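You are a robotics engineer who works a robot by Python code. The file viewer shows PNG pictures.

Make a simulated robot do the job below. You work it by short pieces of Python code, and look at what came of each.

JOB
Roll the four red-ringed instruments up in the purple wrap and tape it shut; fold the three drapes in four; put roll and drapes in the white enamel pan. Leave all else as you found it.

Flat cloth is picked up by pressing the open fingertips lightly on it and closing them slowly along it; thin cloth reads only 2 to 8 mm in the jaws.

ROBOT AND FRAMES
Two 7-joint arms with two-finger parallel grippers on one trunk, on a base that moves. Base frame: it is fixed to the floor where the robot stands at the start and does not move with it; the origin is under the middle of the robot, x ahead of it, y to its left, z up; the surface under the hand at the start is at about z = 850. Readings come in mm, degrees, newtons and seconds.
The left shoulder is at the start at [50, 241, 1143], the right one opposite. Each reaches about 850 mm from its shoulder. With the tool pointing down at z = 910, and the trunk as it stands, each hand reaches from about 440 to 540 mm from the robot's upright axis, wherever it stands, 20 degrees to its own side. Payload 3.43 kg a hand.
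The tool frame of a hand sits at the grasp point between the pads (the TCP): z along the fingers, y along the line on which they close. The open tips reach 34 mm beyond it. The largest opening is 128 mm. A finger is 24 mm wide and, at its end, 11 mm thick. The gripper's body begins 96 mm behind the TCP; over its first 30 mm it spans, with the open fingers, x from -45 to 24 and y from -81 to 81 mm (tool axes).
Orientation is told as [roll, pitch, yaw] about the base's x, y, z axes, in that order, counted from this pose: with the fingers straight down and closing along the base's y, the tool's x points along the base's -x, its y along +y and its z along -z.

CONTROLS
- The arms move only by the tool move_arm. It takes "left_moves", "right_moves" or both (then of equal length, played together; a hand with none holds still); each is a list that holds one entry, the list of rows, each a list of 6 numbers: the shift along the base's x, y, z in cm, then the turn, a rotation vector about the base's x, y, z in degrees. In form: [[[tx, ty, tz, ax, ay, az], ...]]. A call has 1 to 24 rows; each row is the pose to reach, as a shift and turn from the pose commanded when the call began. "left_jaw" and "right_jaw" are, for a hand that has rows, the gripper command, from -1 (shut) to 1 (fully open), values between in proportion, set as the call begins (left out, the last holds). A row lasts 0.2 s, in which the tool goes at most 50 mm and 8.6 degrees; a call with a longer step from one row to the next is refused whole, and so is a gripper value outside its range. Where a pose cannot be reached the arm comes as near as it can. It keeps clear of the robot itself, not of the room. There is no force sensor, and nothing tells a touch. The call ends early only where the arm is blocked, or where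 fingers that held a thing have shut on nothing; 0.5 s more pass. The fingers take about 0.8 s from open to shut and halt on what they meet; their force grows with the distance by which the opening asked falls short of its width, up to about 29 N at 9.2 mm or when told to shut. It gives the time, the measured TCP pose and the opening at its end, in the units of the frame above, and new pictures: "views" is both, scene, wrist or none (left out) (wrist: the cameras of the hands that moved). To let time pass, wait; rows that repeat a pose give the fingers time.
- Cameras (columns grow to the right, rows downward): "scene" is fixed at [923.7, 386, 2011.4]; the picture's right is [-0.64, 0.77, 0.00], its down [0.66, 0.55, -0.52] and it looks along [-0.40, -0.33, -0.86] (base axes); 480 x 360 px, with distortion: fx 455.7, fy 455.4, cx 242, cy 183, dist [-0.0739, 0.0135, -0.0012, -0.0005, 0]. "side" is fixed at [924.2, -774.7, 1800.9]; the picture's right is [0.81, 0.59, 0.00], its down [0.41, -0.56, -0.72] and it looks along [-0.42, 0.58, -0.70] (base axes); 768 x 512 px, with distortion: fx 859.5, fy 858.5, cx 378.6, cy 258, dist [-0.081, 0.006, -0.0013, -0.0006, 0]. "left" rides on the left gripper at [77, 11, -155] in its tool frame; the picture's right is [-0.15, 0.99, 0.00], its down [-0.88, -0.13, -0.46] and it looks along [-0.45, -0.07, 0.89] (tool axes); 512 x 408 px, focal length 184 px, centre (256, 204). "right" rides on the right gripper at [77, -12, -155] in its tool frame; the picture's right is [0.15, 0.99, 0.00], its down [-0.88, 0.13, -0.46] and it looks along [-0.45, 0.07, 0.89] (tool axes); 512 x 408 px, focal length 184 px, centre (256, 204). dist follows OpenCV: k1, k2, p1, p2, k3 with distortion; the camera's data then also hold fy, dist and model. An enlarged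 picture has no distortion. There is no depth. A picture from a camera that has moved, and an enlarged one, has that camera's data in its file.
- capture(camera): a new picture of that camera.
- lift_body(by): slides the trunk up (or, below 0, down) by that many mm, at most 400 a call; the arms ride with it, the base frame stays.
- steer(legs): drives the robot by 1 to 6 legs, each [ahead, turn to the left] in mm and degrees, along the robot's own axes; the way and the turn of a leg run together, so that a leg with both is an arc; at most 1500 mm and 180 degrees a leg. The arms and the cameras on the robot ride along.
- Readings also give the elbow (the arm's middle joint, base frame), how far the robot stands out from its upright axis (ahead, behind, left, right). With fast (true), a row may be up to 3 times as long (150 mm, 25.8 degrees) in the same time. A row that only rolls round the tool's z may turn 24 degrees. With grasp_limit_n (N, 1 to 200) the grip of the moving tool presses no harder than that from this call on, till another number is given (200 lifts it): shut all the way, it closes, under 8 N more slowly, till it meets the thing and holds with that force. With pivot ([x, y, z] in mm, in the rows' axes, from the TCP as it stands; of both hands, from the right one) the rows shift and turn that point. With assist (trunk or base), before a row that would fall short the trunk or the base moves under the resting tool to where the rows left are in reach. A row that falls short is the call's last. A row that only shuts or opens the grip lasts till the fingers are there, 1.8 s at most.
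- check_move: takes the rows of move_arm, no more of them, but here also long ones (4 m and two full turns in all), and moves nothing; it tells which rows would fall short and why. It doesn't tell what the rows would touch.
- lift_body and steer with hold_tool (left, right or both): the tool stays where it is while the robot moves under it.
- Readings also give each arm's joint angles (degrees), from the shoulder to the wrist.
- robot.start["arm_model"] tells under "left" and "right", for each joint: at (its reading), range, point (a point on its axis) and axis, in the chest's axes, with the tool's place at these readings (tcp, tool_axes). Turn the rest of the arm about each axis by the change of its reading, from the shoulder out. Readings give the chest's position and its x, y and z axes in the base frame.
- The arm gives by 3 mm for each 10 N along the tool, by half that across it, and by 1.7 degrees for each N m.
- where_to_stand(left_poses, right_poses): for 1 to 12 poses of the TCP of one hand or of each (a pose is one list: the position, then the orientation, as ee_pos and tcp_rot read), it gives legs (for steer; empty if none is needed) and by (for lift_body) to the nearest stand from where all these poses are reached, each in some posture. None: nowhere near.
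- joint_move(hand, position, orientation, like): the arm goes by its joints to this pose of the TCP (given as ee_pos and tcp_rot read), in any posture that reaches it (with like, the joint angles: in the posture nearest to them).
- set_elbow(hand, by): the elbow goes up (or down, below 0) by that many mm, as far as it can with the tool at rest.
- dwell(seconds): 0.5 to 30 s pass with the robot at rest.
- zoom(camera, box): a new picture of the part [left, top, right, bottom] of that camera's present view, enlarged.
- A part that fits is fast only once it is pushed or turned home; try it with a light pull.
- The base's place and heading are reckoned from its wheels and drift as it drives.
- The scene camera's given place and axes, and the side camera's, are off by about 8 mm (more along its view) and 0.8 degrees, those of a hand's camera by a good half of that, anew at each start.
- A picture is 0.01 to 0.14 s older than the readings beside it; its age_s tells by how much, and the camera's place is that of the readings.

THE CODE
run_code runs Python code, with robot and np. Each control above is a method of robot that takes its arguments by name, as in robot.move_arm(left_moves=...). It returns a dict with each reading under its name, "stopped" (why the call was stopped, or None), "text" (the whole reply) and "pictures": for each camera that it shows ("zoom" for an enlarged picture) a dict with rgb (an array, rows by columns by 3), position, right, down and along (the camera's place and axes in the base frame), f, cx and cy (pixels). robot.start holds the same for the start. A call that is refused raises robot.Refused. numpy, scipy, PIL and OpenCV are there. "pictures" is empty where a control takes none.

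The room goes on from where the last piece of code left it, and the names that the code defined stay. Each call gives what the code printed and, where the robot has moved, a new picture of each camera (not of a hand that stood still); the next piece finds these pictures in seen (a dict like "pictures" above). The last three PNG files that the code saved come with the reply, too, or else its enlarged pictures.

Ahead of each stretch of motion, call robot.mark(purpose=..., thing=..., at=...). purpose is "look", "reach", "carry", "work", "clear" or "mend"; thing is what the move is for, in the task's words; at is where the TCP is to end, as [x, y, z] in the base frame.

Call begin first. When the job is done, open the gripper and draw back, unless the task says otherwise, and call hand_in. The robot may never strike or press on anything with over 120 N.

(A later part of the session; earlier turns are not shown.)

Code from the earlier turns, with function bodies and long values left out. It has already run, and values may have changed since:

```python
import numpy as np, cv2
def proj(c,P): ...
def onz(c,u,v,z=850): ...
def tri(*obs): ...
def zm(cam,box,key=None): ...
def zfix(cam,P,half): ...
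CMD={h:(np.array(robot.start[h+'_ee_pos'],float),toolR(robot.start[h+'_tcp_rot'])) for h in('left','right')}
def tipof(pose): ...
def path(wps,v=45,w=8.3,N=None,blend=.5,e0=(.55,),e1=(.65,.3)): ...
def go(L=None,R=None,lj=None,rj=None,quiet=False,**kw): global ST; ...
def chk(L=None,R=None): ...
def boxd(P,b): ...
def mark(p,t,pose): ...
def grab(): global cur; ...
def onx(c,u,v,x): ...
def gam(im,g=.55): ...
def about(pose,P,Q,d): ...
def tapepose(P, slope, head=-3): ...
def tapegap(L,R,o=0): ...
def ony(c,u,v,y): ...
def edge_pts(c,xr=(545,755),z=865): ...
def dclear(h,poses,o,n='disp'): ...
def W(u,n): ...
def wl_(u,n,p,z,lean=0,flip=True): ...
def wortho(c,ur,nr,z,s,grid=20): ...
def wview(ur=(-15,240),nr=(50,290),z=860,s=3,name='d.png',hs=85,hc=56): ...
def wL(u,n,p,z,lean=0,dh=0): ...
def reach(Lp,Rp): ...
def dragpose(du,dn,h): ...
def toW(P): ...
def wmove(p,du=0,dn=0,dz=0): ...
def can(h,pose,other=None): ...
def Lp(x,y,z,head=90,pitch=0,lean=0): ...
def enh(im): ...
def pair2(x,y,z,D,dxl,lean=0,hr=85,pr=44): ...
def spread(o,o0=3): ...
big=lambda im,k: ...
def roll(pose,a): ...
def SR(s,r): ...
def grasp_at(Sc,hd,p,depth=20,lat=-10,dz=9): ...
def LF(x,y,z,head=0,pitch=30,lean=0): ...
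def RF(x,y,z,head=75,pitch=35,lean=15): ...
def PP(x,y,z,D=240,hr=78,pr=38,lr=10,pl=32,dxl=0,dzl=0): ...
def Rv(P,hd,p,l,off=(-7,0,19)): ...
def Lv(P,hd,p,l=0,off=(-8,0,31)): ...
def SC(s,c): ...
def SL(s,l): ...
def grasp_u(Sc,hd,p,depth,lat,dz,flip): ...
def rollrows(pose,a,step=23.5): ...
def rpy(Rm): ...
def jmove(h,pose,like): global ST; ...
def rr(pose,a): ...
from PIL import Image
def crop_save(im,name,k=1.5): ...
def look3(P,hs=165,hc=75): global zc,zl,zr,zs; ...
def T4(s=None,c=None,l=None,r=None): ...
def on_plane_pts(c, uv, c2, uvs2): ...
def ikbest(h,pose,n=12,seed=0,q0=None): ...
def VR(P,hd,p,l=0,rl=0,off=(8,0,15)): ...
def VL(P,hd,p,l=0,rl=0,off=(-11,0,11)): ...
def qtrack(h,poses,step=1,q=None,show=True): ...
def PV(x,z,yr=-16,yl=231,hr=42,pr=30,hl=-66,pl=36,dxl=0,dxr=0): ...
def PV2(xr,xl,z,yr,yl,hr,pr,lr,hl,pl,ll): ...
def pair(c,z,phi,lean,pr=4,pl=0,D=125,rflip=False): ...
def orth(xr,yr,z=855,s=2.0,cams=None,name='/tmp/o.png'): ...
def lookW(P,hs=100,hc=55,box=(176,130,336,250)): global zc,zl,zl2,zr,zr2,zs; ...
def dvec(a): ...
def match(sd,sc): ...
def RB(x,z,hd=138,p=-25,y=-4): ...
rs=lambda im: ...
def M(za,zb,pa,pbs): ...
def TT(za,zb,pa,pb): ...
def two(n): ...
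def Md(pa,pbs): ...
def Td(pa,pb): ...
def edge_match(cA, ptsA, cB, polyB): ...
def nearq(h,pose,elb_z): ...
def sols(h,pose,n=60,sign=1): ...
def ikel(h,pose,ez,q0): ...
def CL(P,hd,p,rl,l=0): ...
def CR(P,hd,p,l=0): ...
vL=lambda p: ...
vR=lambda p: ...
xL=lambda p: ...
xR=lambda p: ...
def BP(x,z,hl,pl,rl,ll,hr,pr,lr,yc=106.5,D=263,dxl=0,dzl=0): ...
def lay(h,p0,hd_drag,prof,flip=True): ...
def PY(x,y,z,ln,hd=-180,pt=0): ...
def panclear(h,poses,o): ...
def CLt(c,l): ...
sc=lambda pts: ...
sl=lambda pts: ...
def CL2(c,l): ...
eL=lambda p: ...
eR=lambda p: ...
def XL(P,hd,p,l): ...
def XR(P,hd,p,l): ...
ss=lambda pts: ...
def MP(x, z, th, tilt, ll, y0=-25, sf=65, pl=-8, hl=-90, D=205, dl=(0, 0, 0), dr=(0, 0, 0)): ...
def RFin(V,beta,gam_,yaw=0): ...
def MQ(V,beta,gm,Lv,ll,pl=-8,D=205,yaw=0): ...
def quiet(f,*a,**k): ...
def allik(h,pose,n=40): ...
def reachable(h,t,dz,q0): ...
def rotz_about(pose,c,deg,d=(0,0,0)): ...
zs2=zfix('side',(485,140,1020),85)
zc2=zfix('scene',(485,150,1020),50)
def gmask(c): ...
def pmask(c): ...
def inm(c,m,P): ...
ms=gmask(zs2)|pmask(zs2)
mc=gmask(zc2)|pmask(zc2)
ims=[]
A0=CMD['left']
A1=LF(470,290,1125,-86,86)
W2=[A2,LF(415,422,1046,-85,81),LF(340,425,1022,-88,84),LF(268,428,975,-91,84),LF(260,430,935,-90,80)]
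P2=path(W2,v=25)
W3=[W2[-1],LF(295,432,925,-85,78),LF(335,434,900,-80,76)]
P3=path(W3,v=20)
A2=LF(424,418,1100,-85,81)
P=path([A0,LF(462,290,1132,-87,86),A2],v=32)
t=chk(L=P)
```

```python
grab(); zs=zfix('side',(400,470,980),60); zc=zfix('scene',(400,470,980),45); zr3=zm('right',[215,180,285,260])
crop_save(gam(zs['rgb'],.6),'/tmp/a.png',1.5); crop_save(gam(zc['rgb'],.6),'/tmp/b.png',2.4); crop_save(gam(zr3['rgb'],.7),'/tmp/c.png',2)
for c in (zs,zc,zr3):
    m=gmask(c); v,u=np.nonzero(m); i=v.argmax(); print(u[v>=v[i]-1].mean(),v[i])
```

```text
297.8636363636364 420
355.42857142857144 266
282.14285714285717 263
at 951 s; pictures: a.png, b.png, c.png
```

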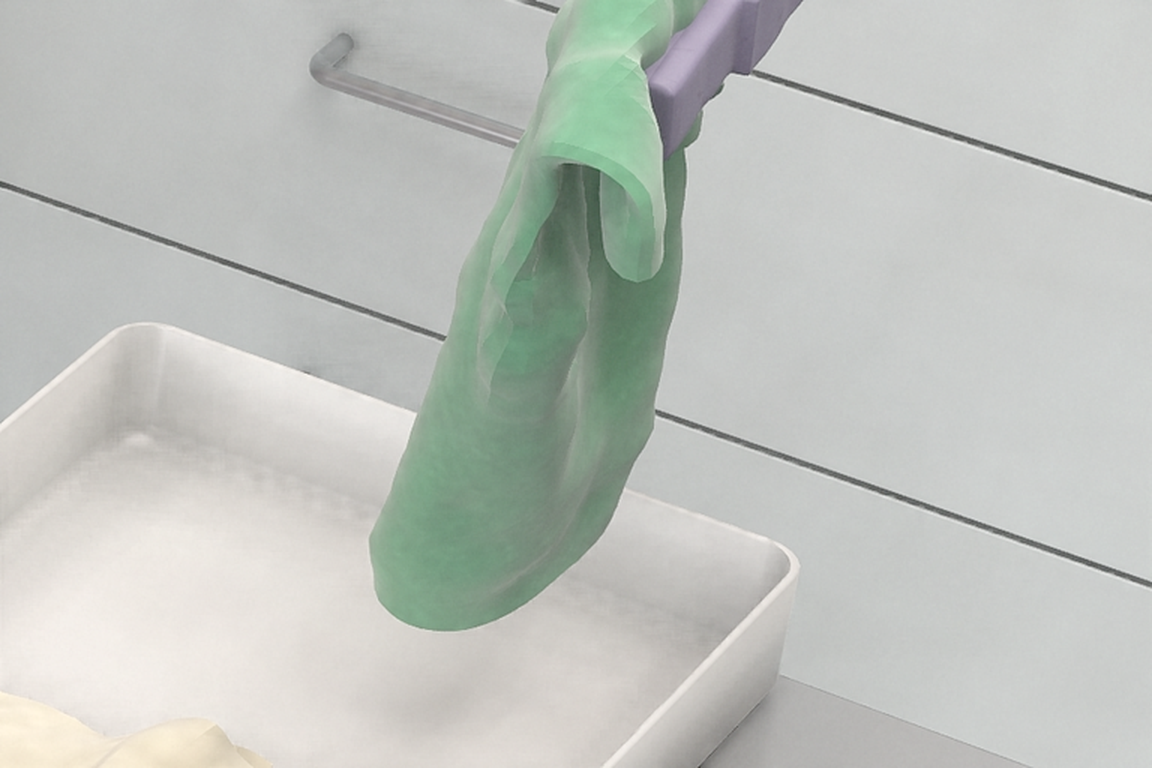

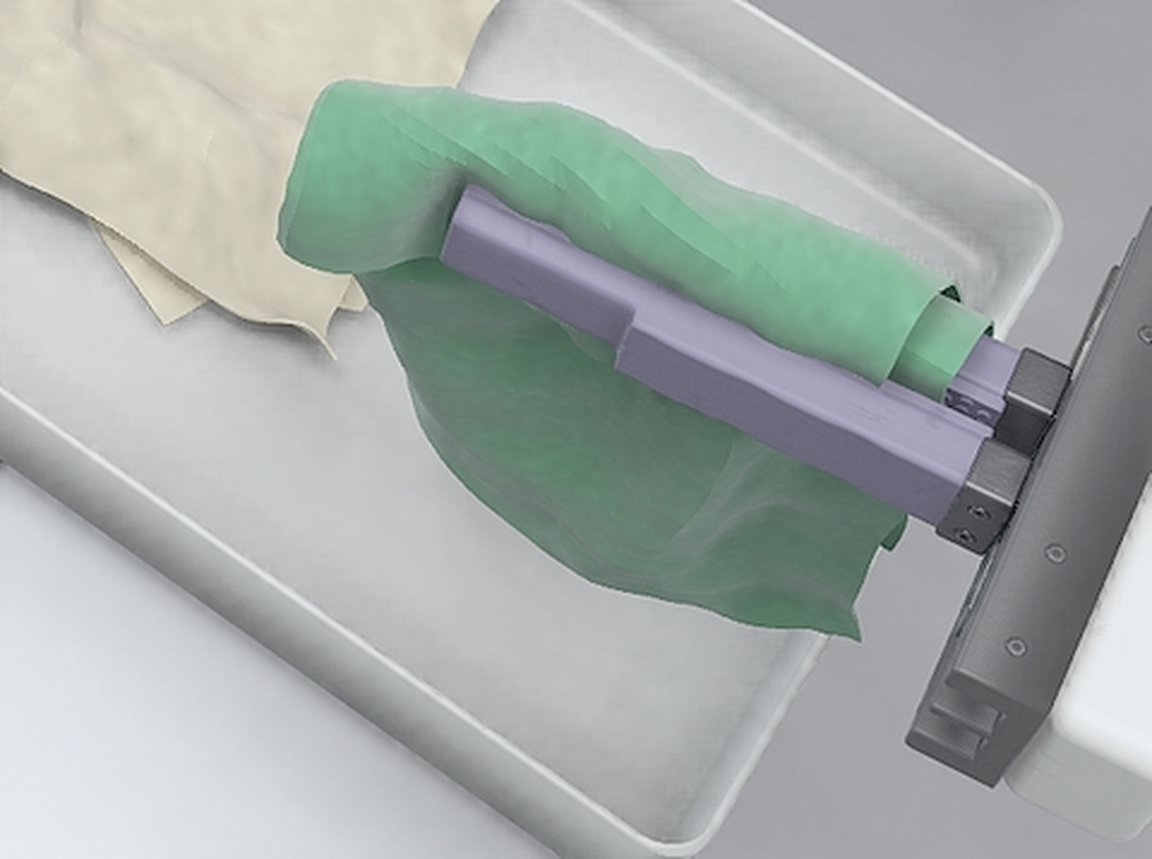

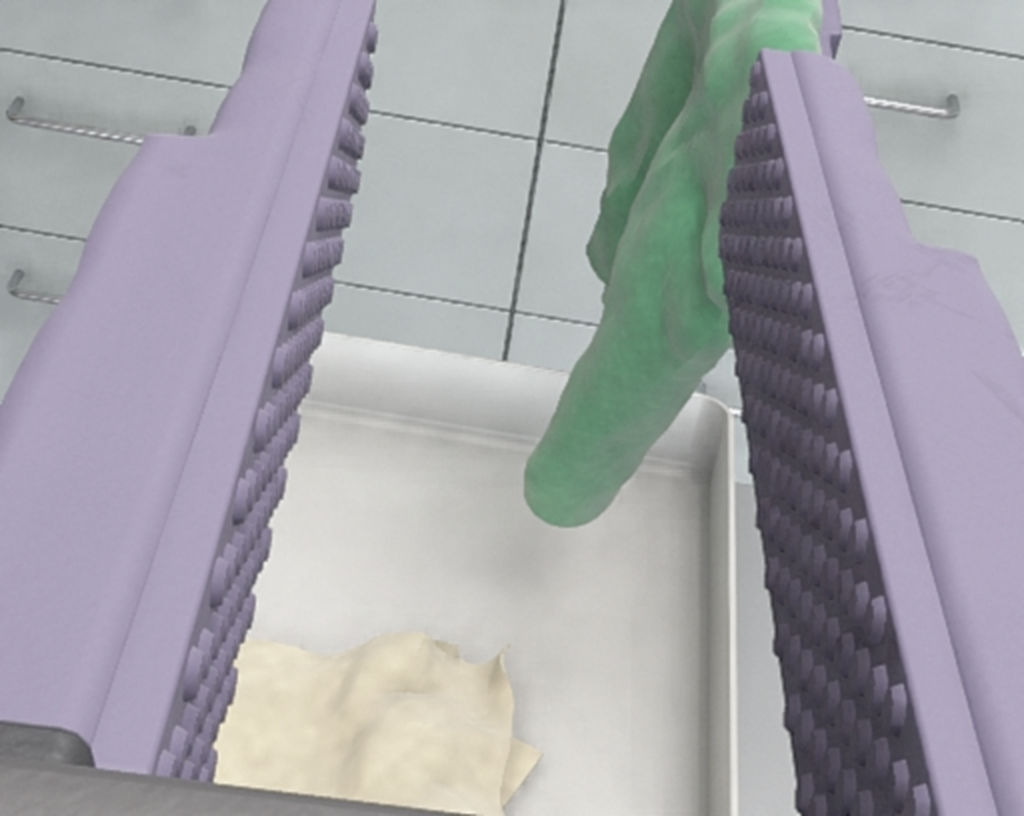

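```python
print('corner',tri((zs,652/1.5,430/1.5),(zc,860/2.4,640/2.4)))
print('lobe',tri((zs,425/1.5,628/1.5),(zr3,568/2,526/2)))
print('lobe -x',tri((zs,371/1.5,560/1.5),(zr3,525/2,485/2)))
for z in (905,915,925,940):
    print(z,' side',[onz(zs,u/1.5,v/1.5,z)[:2].round().tolist() for u,v in [(371,560),(400,620),(445,631),(500,618),(560,572),(610,522),(652,430)]])
    print('   scene',[onz(zc,u/2.4,v/2.4,z)[:2].round().tolist() for u,v in [(385,320),(420,420),(470,490),(590,580),(690,605),(770,628),(860,640),(893,548)]])
```

```text
corner (array([380.9, 562.3, 918.9]), array([7.2, 7.2]))
lobe (array([374.4, 447.3, 902.9]), array([0.4, 0.4]))
lobe -x (array([355.5, 445.4, 920.5]), array([0., 0.]))
905  side [[346.0, 467.0], [368.0, 444.0], [381.0, 447.0], [391.0, 462.0], [394.0, 494.0], [394.0, 526.0], [381.0, 579.0]]
   scene [[366.0, 422.0], [385.0, 443.0], [394.0, 463.0], [396.0, 501.0], [386.0, 525.0], [378.0, 544.0], [366.0, 565.0], [337.0, 560.0]]
915  side [[352.0, 453.0], [374.0, 431.0], [387.0, 433.0], [397.0, 448.0], [400.0, 480.0], [400.0, 512.0], [387.0, 564.0]]
   scene [[371.0, 421.0], [390.0, 443.0], [399.0, 463.0], [401.0, 500.0], [390.0, 524.0], [383.0, 543.0], [371.0, 563.0], [343.0, 559.0]]
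925  side [[358.0, 439.0], [380.0, 417.0], [393.0, 420.0], [403.0, 435.0], [406.0, 465.0], [406.0, 497.0], [393.0, 549.0]]
   scene [[376.0, 421.0], [395.0, 442.0], [404.0, 462.0], [406.0, 499.0], [395.0, 522.0], [388.0, 541.0], [376.0, 561.0], [348.0, 557.0]]
940  side [[368.0, 418.0], [389.0, 397.0], [402.0, 399.0], [412.0, 414.0], [415.0, 444.0], [415.0, 475.0], [402.0, 526.0]]
   scene [[383.0, 420.0], [402.0, 441.0], [411.0, 461.0], [413.0, 497.0], [402.0, 520.0], [395.0, 539.0], [383.0, 559.0], [356.0, 555.0]]
at 951 s; pictures: none, as the robot has not moved
```

```python
B0=CMD['left']
W2=[B0,LF(436,398,1066,-85,81),LF(405,400,1044,-86,83),LF(322,408,1010,-90,87)]
P=path(W2,v=22,blend=.4)
t=chk(L=P); panclear('left',P,4)
if 'every row' in t:
    mark('work','green drape',LF(262,424,945,-90,82))
    go(L=P)
    lookW((340,460,920),hs=75,hc=55,box=(176,90,400,270)); zr3=zm('right',[200,180,285,270]); crop_save(gam(zr3['rgb'],.7),'/tmp/c.png',2)
```

```text
chk 9 every row is in reach
pan walls {'fing': (104.0, 8), 'body': (69.5, 8), 'cam': (152.1, 8), 'wrist': (81.0, 8)} lowest finger z 998.0
t 953.6 rows 9 chest z 1229.6
  left tip [ 321.4  408.1 1010.1] err [-0.6  0.1  0.1] 0.2 open 3.0 q [75, 80, -118, 58, 3, 111, -132]
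at 954 s; pictures: scene, left, side, a.png, b.png, c.png
```

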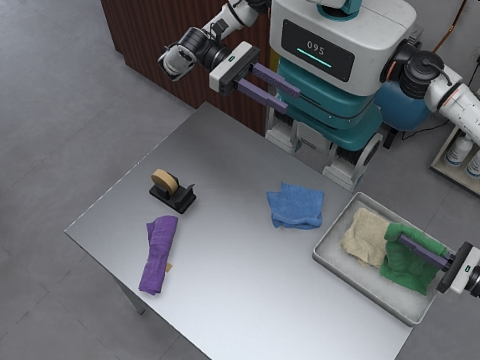

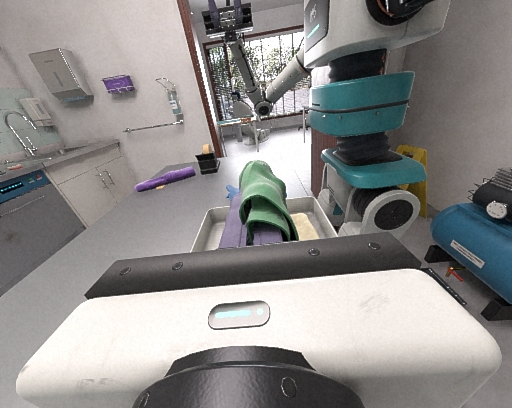

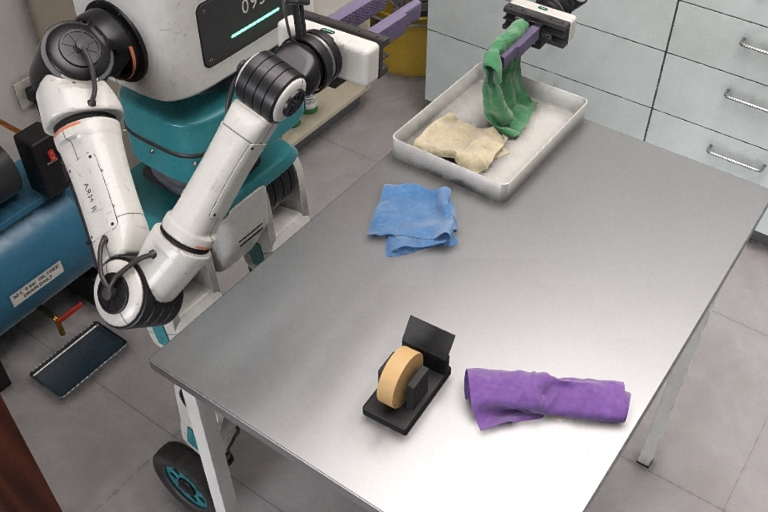

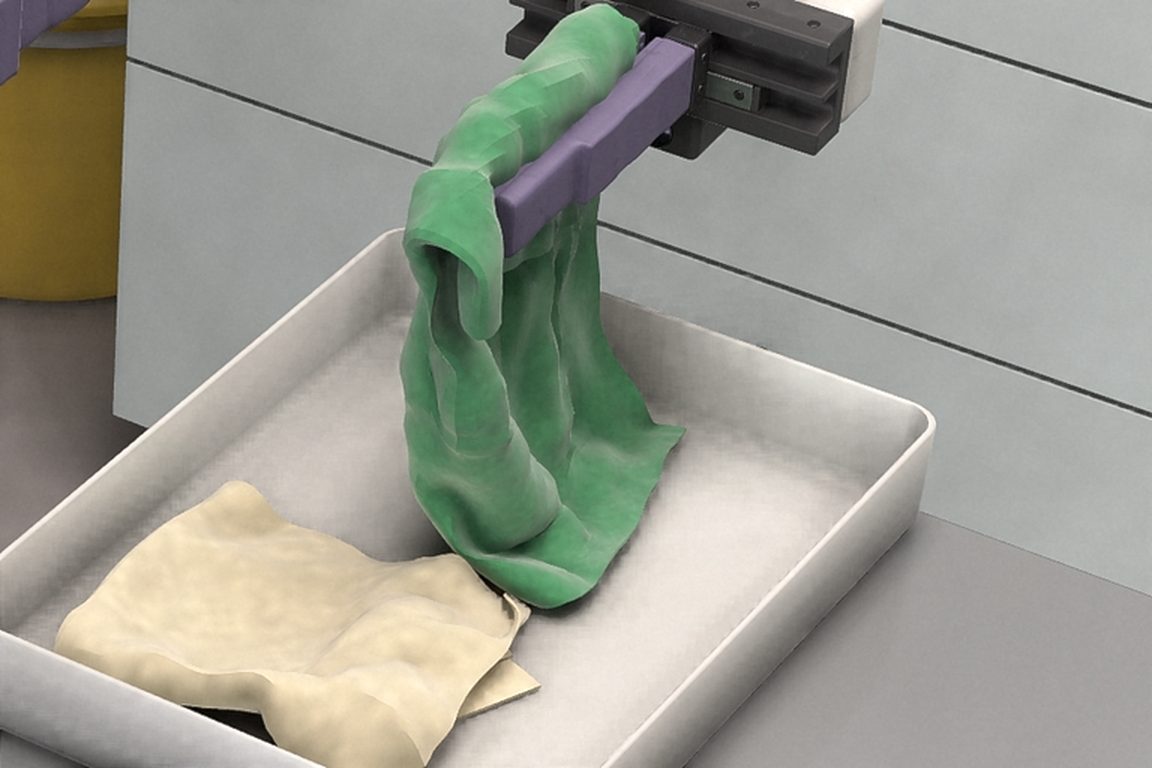

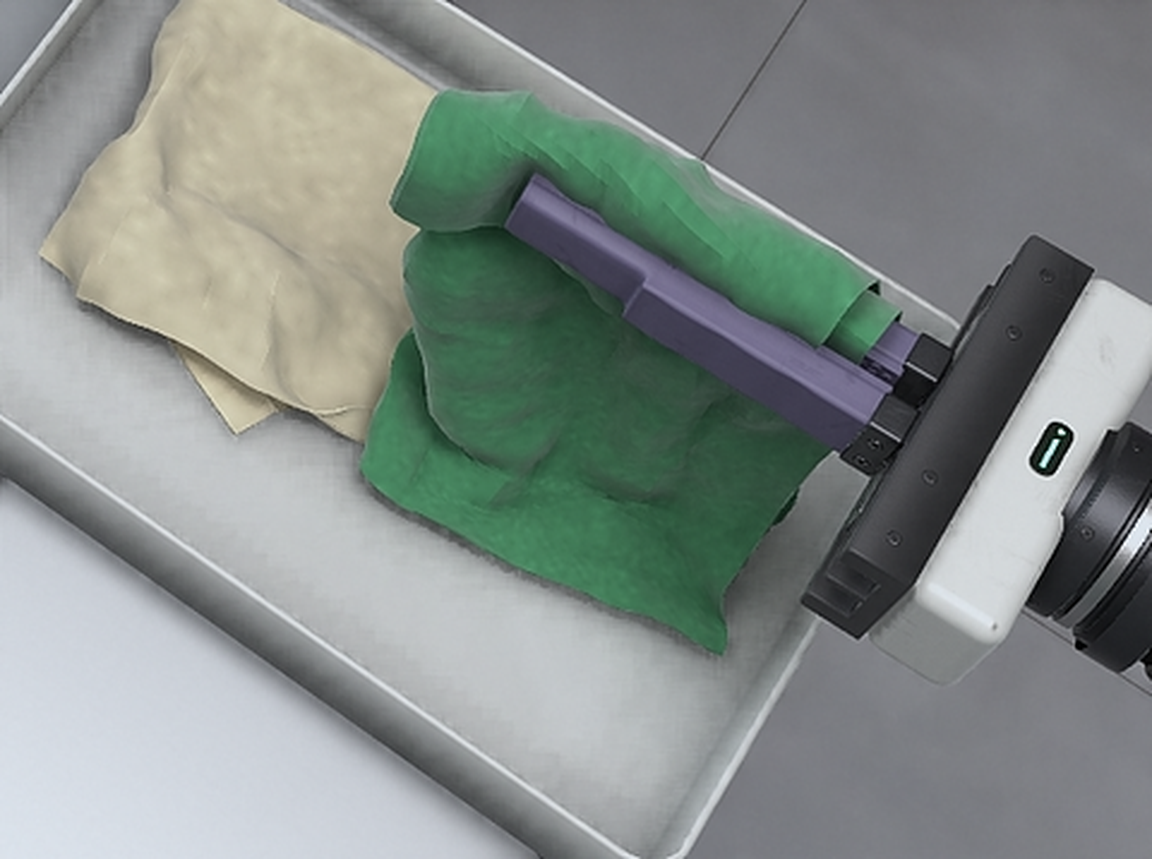

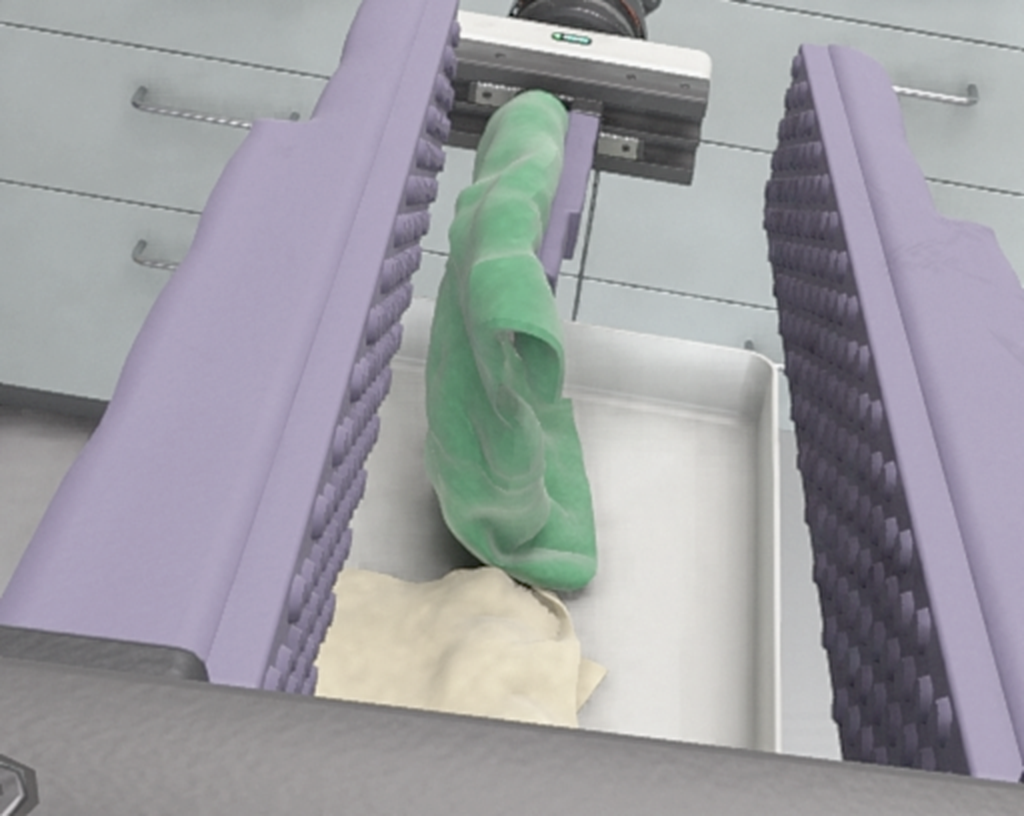

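```python
print('corner',T4(s=(686,429),c=(724,654)))
print('fold end',T4(s=(555,605),c=(368,478)))
print('mid',T4(s=(637,528),c=(520,568)))
print('top fold end',T4(s=(480,337),c=(440,228)))
print('beige curl',T4(s=(507,595),c=(360,412)))
print('2nd',onz(zc,780/2.4,522/2.4,870),onz(zc,780/2.4,522/2.4,860))
```

```text
corner (array([349.6, 543.7, 860.8]), array([0.6, 0.6]))
fold end (array([365.5, 418.2, 856.8]), array([2., 2.]))
mid (array([365.7, 475.2, 860.3]), array([0.5, 0.5]))
top fold end (array([335.1, 391. , 975.6]), array([0., 0.]))
beige curl (array([351.4, 403.9, 864.8]), array([0.6, 0.6]))
2nd [299.61706452 536.42189699 870.        ] [294.18119426 537.73656991 860.        ]
at 954 s; pictures: none, as the robot has not moved
```

```python
W2=[CMD['left'],LF(284,418,975,-90,84),LF(268,428,934,-88,77)]
P=path(W2,v=20,blend=.5)
t=chk(L=P); panclear('left',P,4)
if 'every row' in t:
    go(L=P)
    lookW((310,470,890),hs=65,hc=50,box=(176,90,400,270)); zr3=zm('right',[200,190,270,270]); crop_save(gam(zr3['rgb'],.7),'/tmp/c.png',2)
```

```text
chk 7 every row is in reach
pan walls {'fing': (40.8, 6), 'body': (16.4, 6), 'cam': (105.6, 6), 'wrist': (60.1, 6)} lowest finger z 922.3
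t 956.2 rows 7 chest z 1229.6
  left tip [267.4 428.6 934. ] err [-0.7  0.6 -0. ] 0.3 open 3.0 q [67, 84, -120, 60, -3, 103, -143]
at 956 s; pictures: scene, left, side, a.png, b.png, c.png
```

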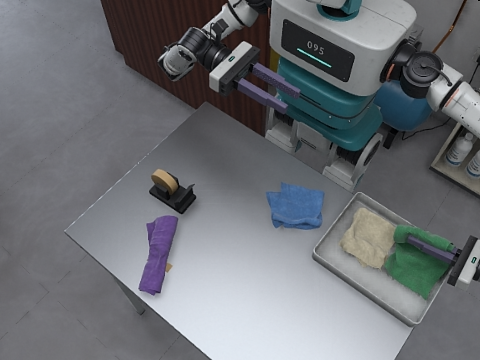

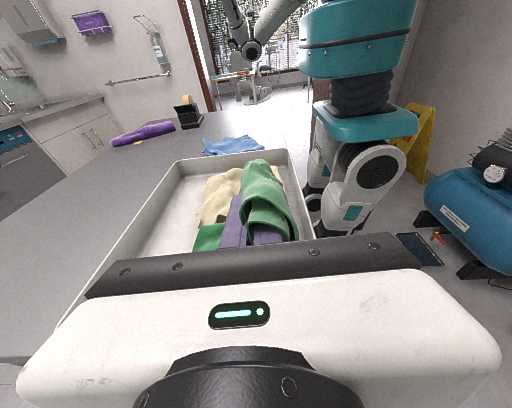

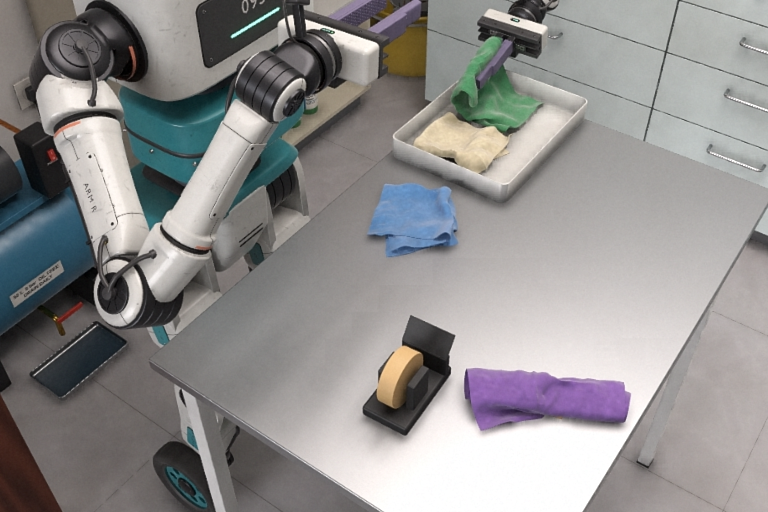

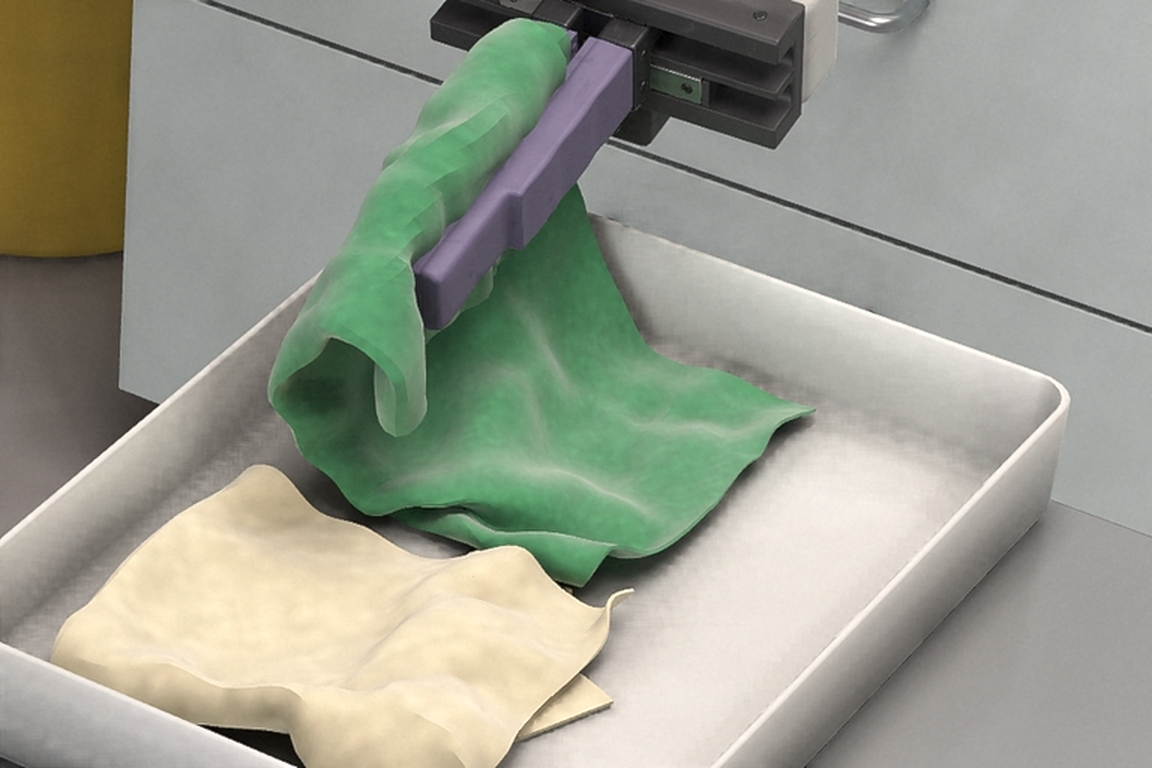

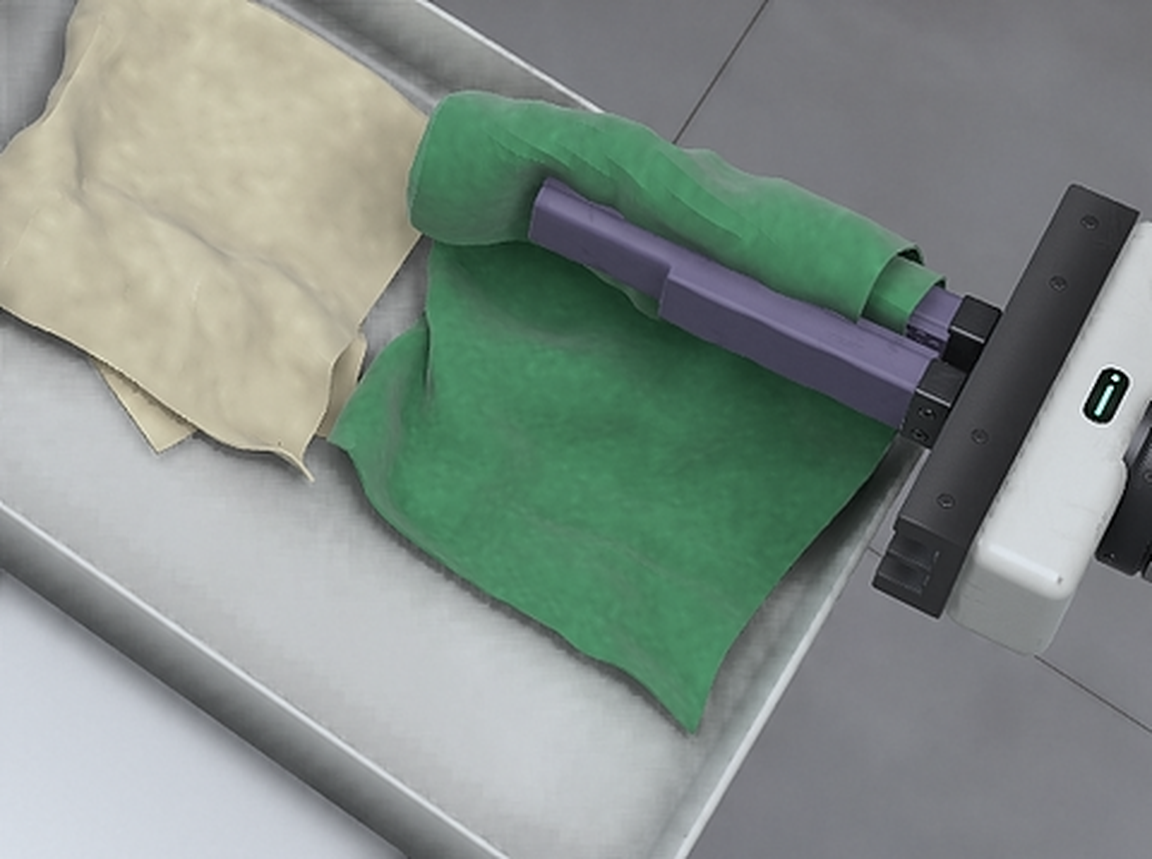

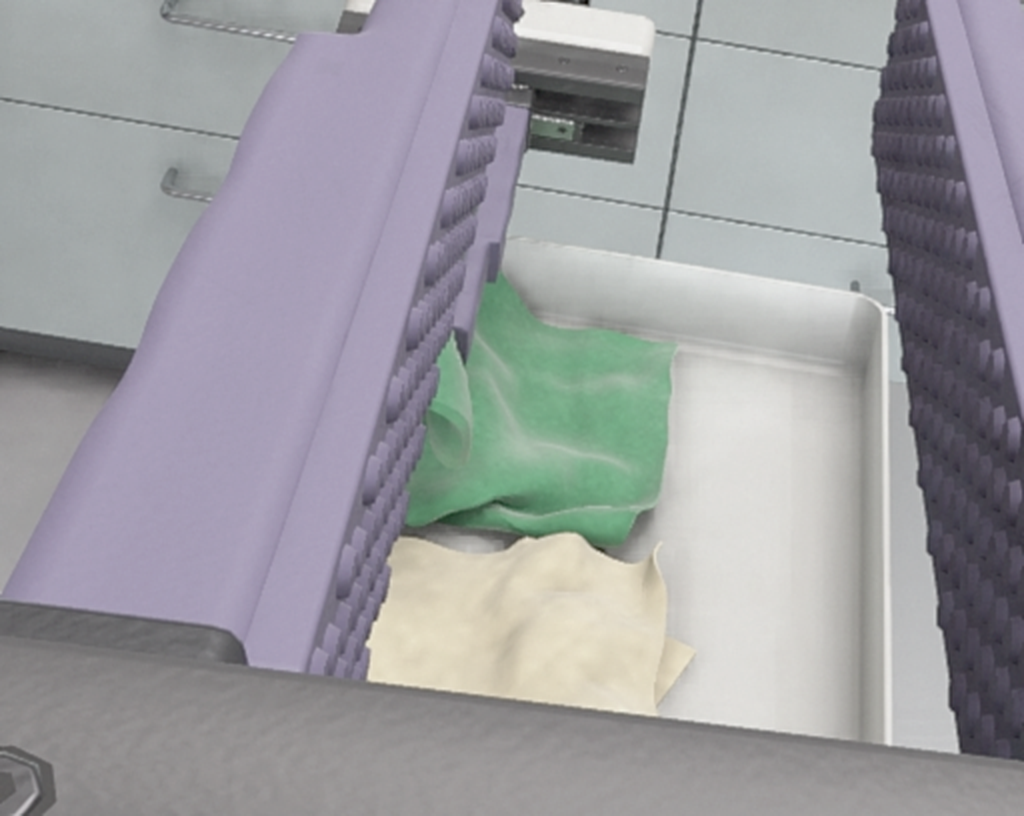

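```python
print('corner',T4(s=(815,411),c=(694,733)))
print('fold end',T4(s=(585,585),c=(331,437)))
print('mid',T4(s=(715,505),c=(490,598)))
print('belly fold side',tri((zs,270/1.5,405/1.5),(zc,445/2.4,95/2.4)))
print('top fold end',T4(s=(397,436),c=(470,245)))
print('open edge',T4(s=(650,352),c=(790,570)), T4(s=(590,215),c=(895,435)))
for u,v in [(270,405),(300,450),(365,512)]:
    print([onz(zs,u/1.5,v/1.5,z)[:2].round().tolist() for z in (860,875,890,905)])
# true far rim
for u,v in [(650,232),(850,305),(1040,375)]: print(onz(zs,u/1.5,v/1.5,897).round(1))
for u,v in [(800,635),(700,830)]: print(onz(zc,u/2.4,v/2.4,897).round(1))
```

```text
corner (array([359.6, 549.6, 858.9]), array([0.3, 0.3]))
fold end (array([347.7, 414.8, 862.8]), array([1.2, 1.2]))
mid (array([360.4, 480. , 860.5]), array([0.4, 0.4]))
belly fold side (array([245. , 384.9, 907.4]), array([1.5, 1.5]))
top fold end (array([275. , 416.8, 889.1]), array([0.5, 0.5]))
open edge (array([295.5, 549.6, 859. ]), array([2., 2.])) (array([264.3, 549.3, 904. ]), array([5.5, 5.5]))
[[211.0, 446.0], [222.0, 426.0], [234.0, 407.0], [245.0, 387.0]]
[[233.0, 429.0], [244.0, 410.0], [255.0, 391.0], [266.0, 371.0]]
[[269.0, 411.0], [280.0, 392.0], [290.0, 373.0], [300.0, 355.0]]
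[287.6 558.4 897. ]
[363.  557.5 897. ]
[432.1 556.4 897. ]
[330.6 555.6 897. ]
[402.8 558.8 897. ]
at 956 s; pictures: none, as the robot has not moved
```

```python
C0=CMD['left']
for (p,ln,z,y) in [(66,-25,897,440),(64,-25,893,442),(62,-30,893,442),(66,-15,893,440)]:
    C1=LF(280,434,z+17,-88,70,ln*.3); C2=LF(335,y,z,-87,p,ln)
    P=path([C0,C1,C2],v=16)
    C3=LF(425,y,z+8,-84,p-2,ln*.7)
    P3=path([C2,C3],v=40)
    print(p,ln,z); chk(L=P+P3); panclear('left',P,4); panclear('left',P3,22)
    print('  corner side',(tipof(C2)-104*C2[1][:,2]).round(), (tipof(C3)-104*C3[1][:,2]).round())
```

```text
66 -25 897
chk 10 every row is in reach
pan walls {'fing': (20.7, 5), 'body': (0.0, 3), 'cam': (73.9, 5), 'wrist': (56.1, 5)} lowest finger z 881.6
pan walls {'fing': (0.0, 2), 'body': (0.0, 0), 'cam': (78.4, 0), 'wrist': (58.0, 0)} lowest finger z 880.0
  corner side [312. 534. 935.] [402. 532. 948.]
64 -25 893
chk 11 every row is in reach
pan walls {'fing': (20.0, 6), 'body': (0.0, 4), 'cam': (74.0, 6), 'wrist': (56.7, 6)} lowest finger z 877.7
pan walls {'fing': (0.0, 2), 'body': (0.0, 0), 'cam': (78.6, 0), 'wrist': (58.8, 0)} lowest finger z 876.2
  corner side [311. 534. 934.] [401. 532. 948.]
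62 -30 893
chk 11 every row is in reach
pan walls {'fing': (20.8, 6), 'body': (0.0, 4), 'cam': (71.1, 6), 'wrist': (54.2, 6)} lowest finger z 877.3
pan walls {'fing': (0.0, 2), 'body': (0.0, 0), 'cam': (76.4, 0), 'wrist': (56.7, 0)} lowest finger z 875.1
  corner side [306. 532. 935.] [397. 530. 950.]
66 -15 893
chk 11 every row is in reach
pan walls {'fing': (21.7, 6), 'body': (0.0, 6), 'cam': (81.0, 6), 'wrist': (59.3, 6)} lowest finger z 879.0
pan walls {'fing': (0.0, 2), 'body': (4.0, 0), 'cam': (84.5, 0), 'wrist': (60.7, 0)} lowest finger z 878.8
  corner side [319. 534. 934.] [407. 532. 946.]
at 956 s; pictures: scene, side
```

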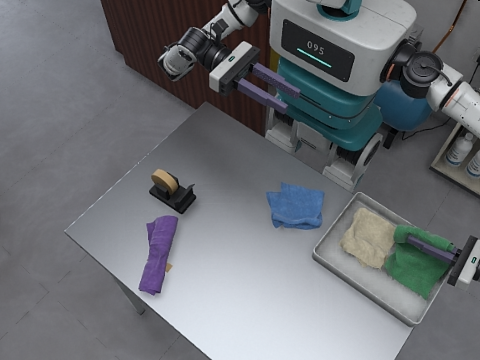

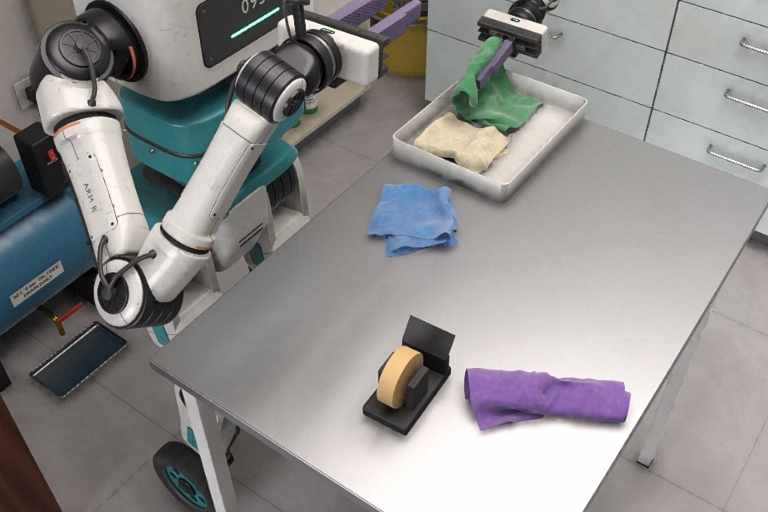

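```python
def rimgap(h,poses,o):
    # dense body vs. the real rim line and wall tops
    def box(x,y,z,n): return np.array(np.meshgrid(np.linspace(*x,n[0]),np.linspace(*y,n[1]),np.linspace(*z,n[2]))).reshape(3,-1).T
    B=np.vstack([box((-26,26),(-81,81),(-150,-96),(14,40,14)),box((-46,-24),(-25,25),(-150,-96),(7,14,14))])
    walls=(((210,217),(239,561),(850,898)),((441,449),(239,561),(850,898)),((210,449),(239,246),(850,898)),((210,449),(553,561),(850,898)))
    out=[]
    for p in poses:
        Pw=B@p[1].T+p[0]; out.append(round(float(min(boxd(Pw,b) for b in walls)),1))
    return out
C1=LF(279,434,919,-88,70,-4); C2=LF(330,440,899,-84,66,-14)
P=path([C0,C1,C2],v=16)
C3=LF(412,440,916,-84,66,-10); P3=path([C2,C3],v=45)
print(rimgap('left',P,4),rimgap('left',P3,22)); panclear('left',P3,22)
t=chk(L=P+P3)
if 'every row' in t and min(rimgap('left',P,4))>5:
    mark('work','green drape',C2)
    go(L=P)
    lookW((310,470,890),hs=65,hc=50,box=(176,90,400,270)); zr3=zm('right',[215,200,275,270]); crop_save(gam(zr3['rgb'],.7),'/tmp/c.png',2)
```

```text
[21.5, 21.0, 18.1, 15.6, 12.0, 9.7] [14.7, 21.5, 25.6, 27.6]
pan walls {'fing': (6.1, 3), 'body': (9.9, 0), 'cam': (92.1, 0), 'wrist': (63.6, 0)} lowest finger z 887.1
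chk 10 every row is in reach
t 957.7 rows 6 chest z 1229.6
  left tip [329.9 439.6 898.7] err [-0.1 -0.3 -0.3] 0.2 open 3.0 q [68, 84, -116, 61, -4, 88, -151]
at 958 s; pictures: scene, left, side, a.png, b.png, c.png
```

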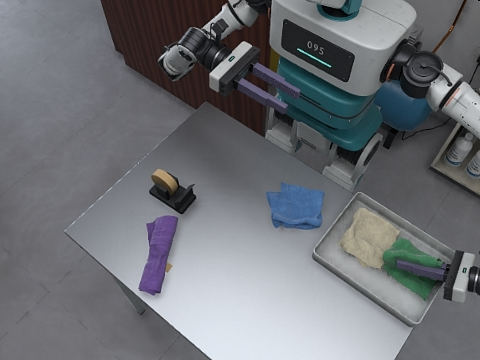

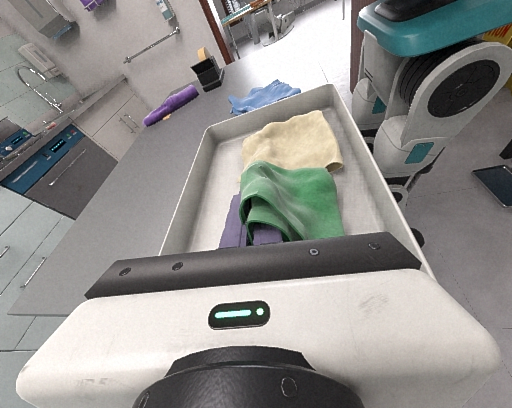

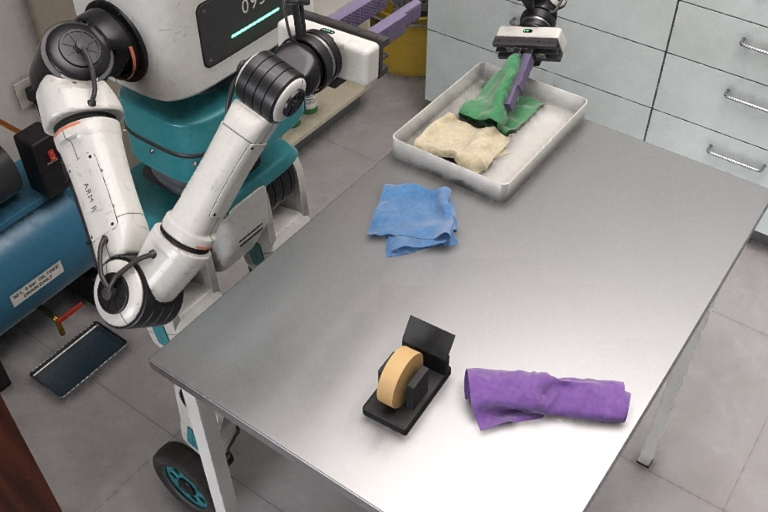

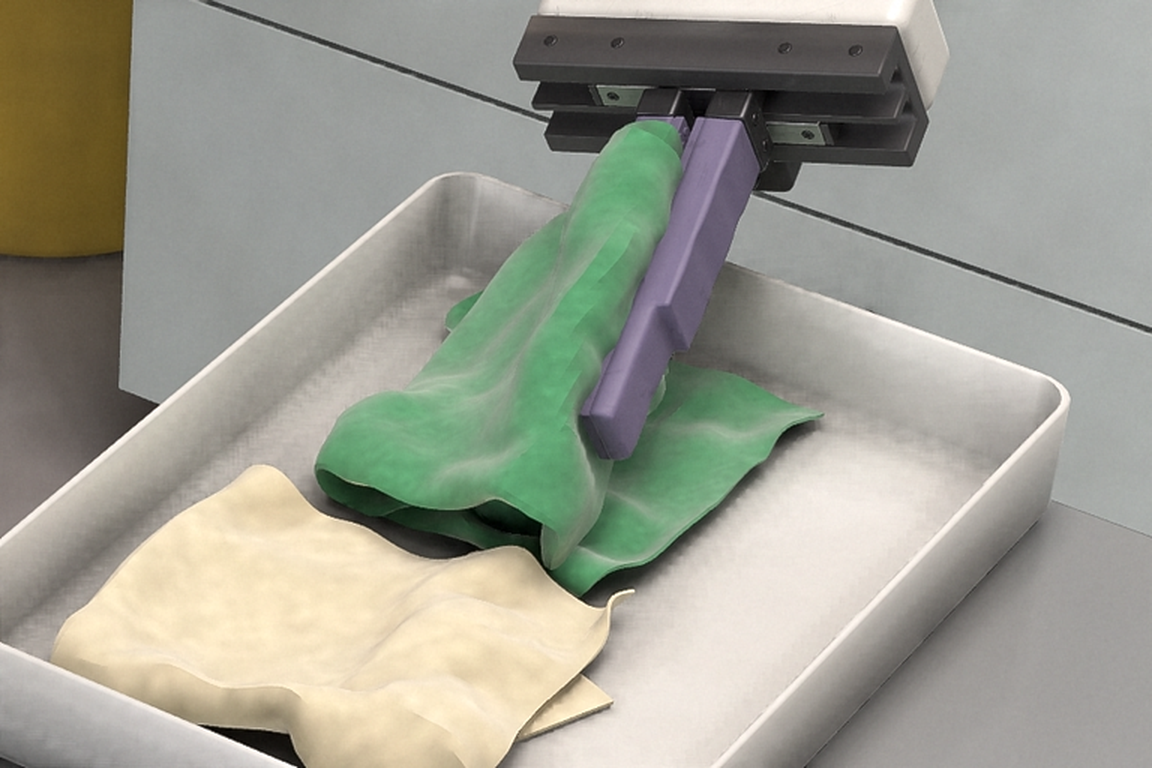

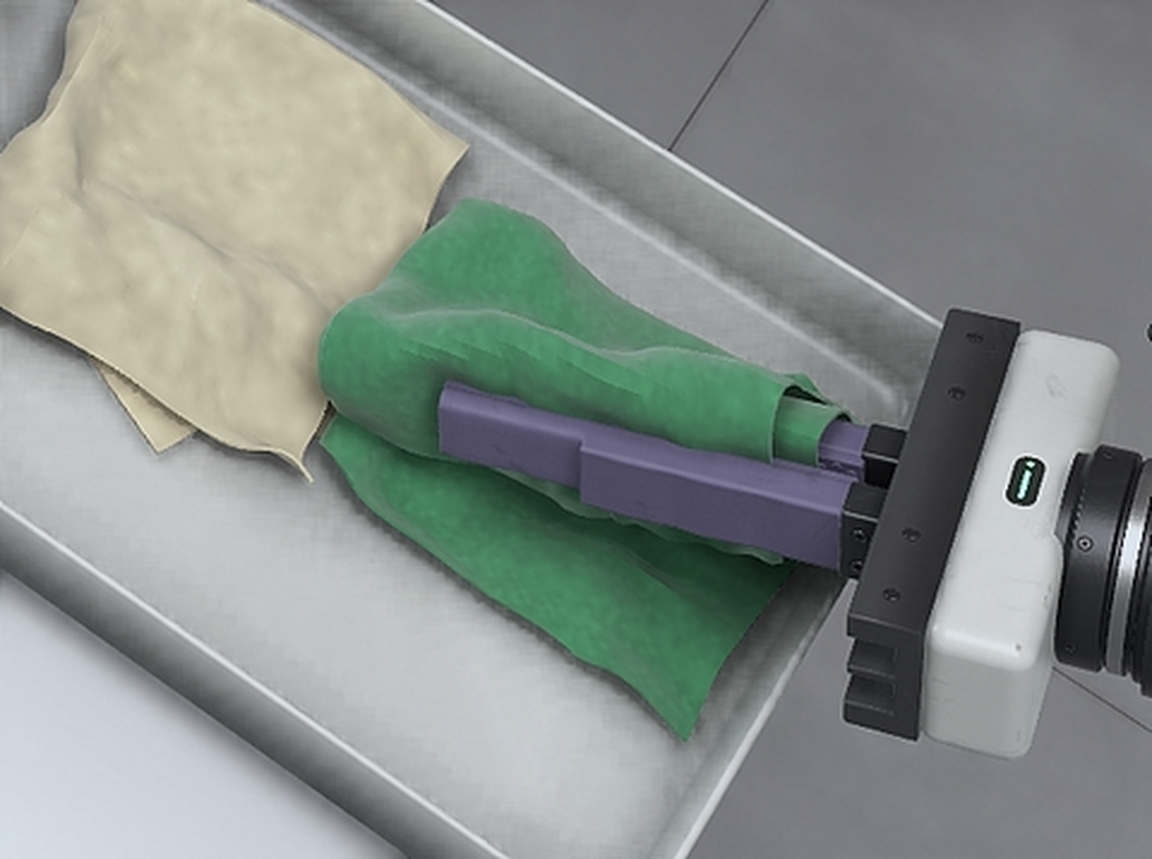

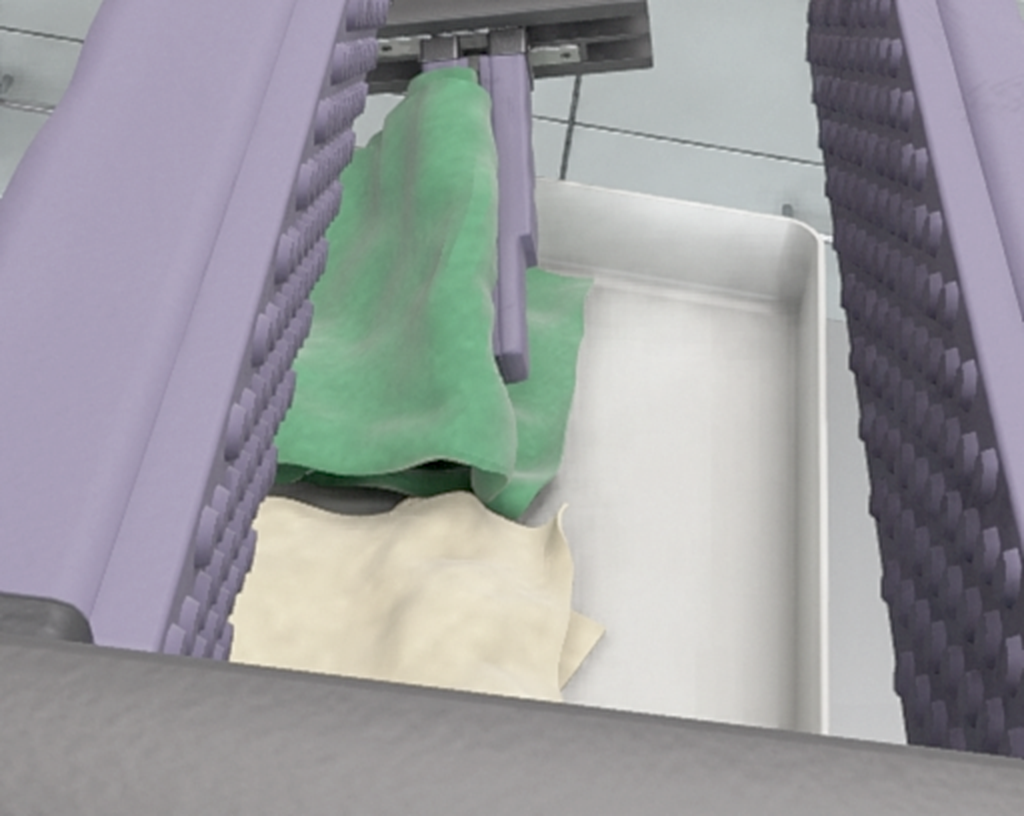

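```python
C3=LF(412,440,916,-84,66,-10); C4=LF(440,452,985,-75,58,0)
P3=path([C2,C3,C4],v=36,blend=.35)
print(rimgap('left',P3,22)); panclear('left',P3,20)
t=chk(L=P3)
if 'every row' in t:
    mark('clear','green drape',C4)
    go(L=[C2],lj=20,quiet=True)
    go(L=P3)
    lookW((310,470,870),hs=65,hc=50,box=(176,90,400,270)); zr3=zm('right',[215,200,275,270]); crop_save(gam(zr3['rgb'],.7),'/tmp/c.png',2)
```

```text
[14.9, 21.9, 39.7, 78.5, 105.3, 117.8]
pan walls {'fing': (15.3, 2), 'body': (10.0, 0), 'cam': (92.3, 0), 'wrist': (63.7, 0)} lowest finger z 887.5
chk 6 every row is in reach
t 960.3 rows 6 chest z 1229.8
  left tip [439.6 452.4 984.7] err [-0.5  0.3 -0.2] 0.2 open 20.0 q [92, 79, -115, 58, -20, 86, -111]
at 961 s; pictures: scene, left, side, a.png, b.png, c.png
```

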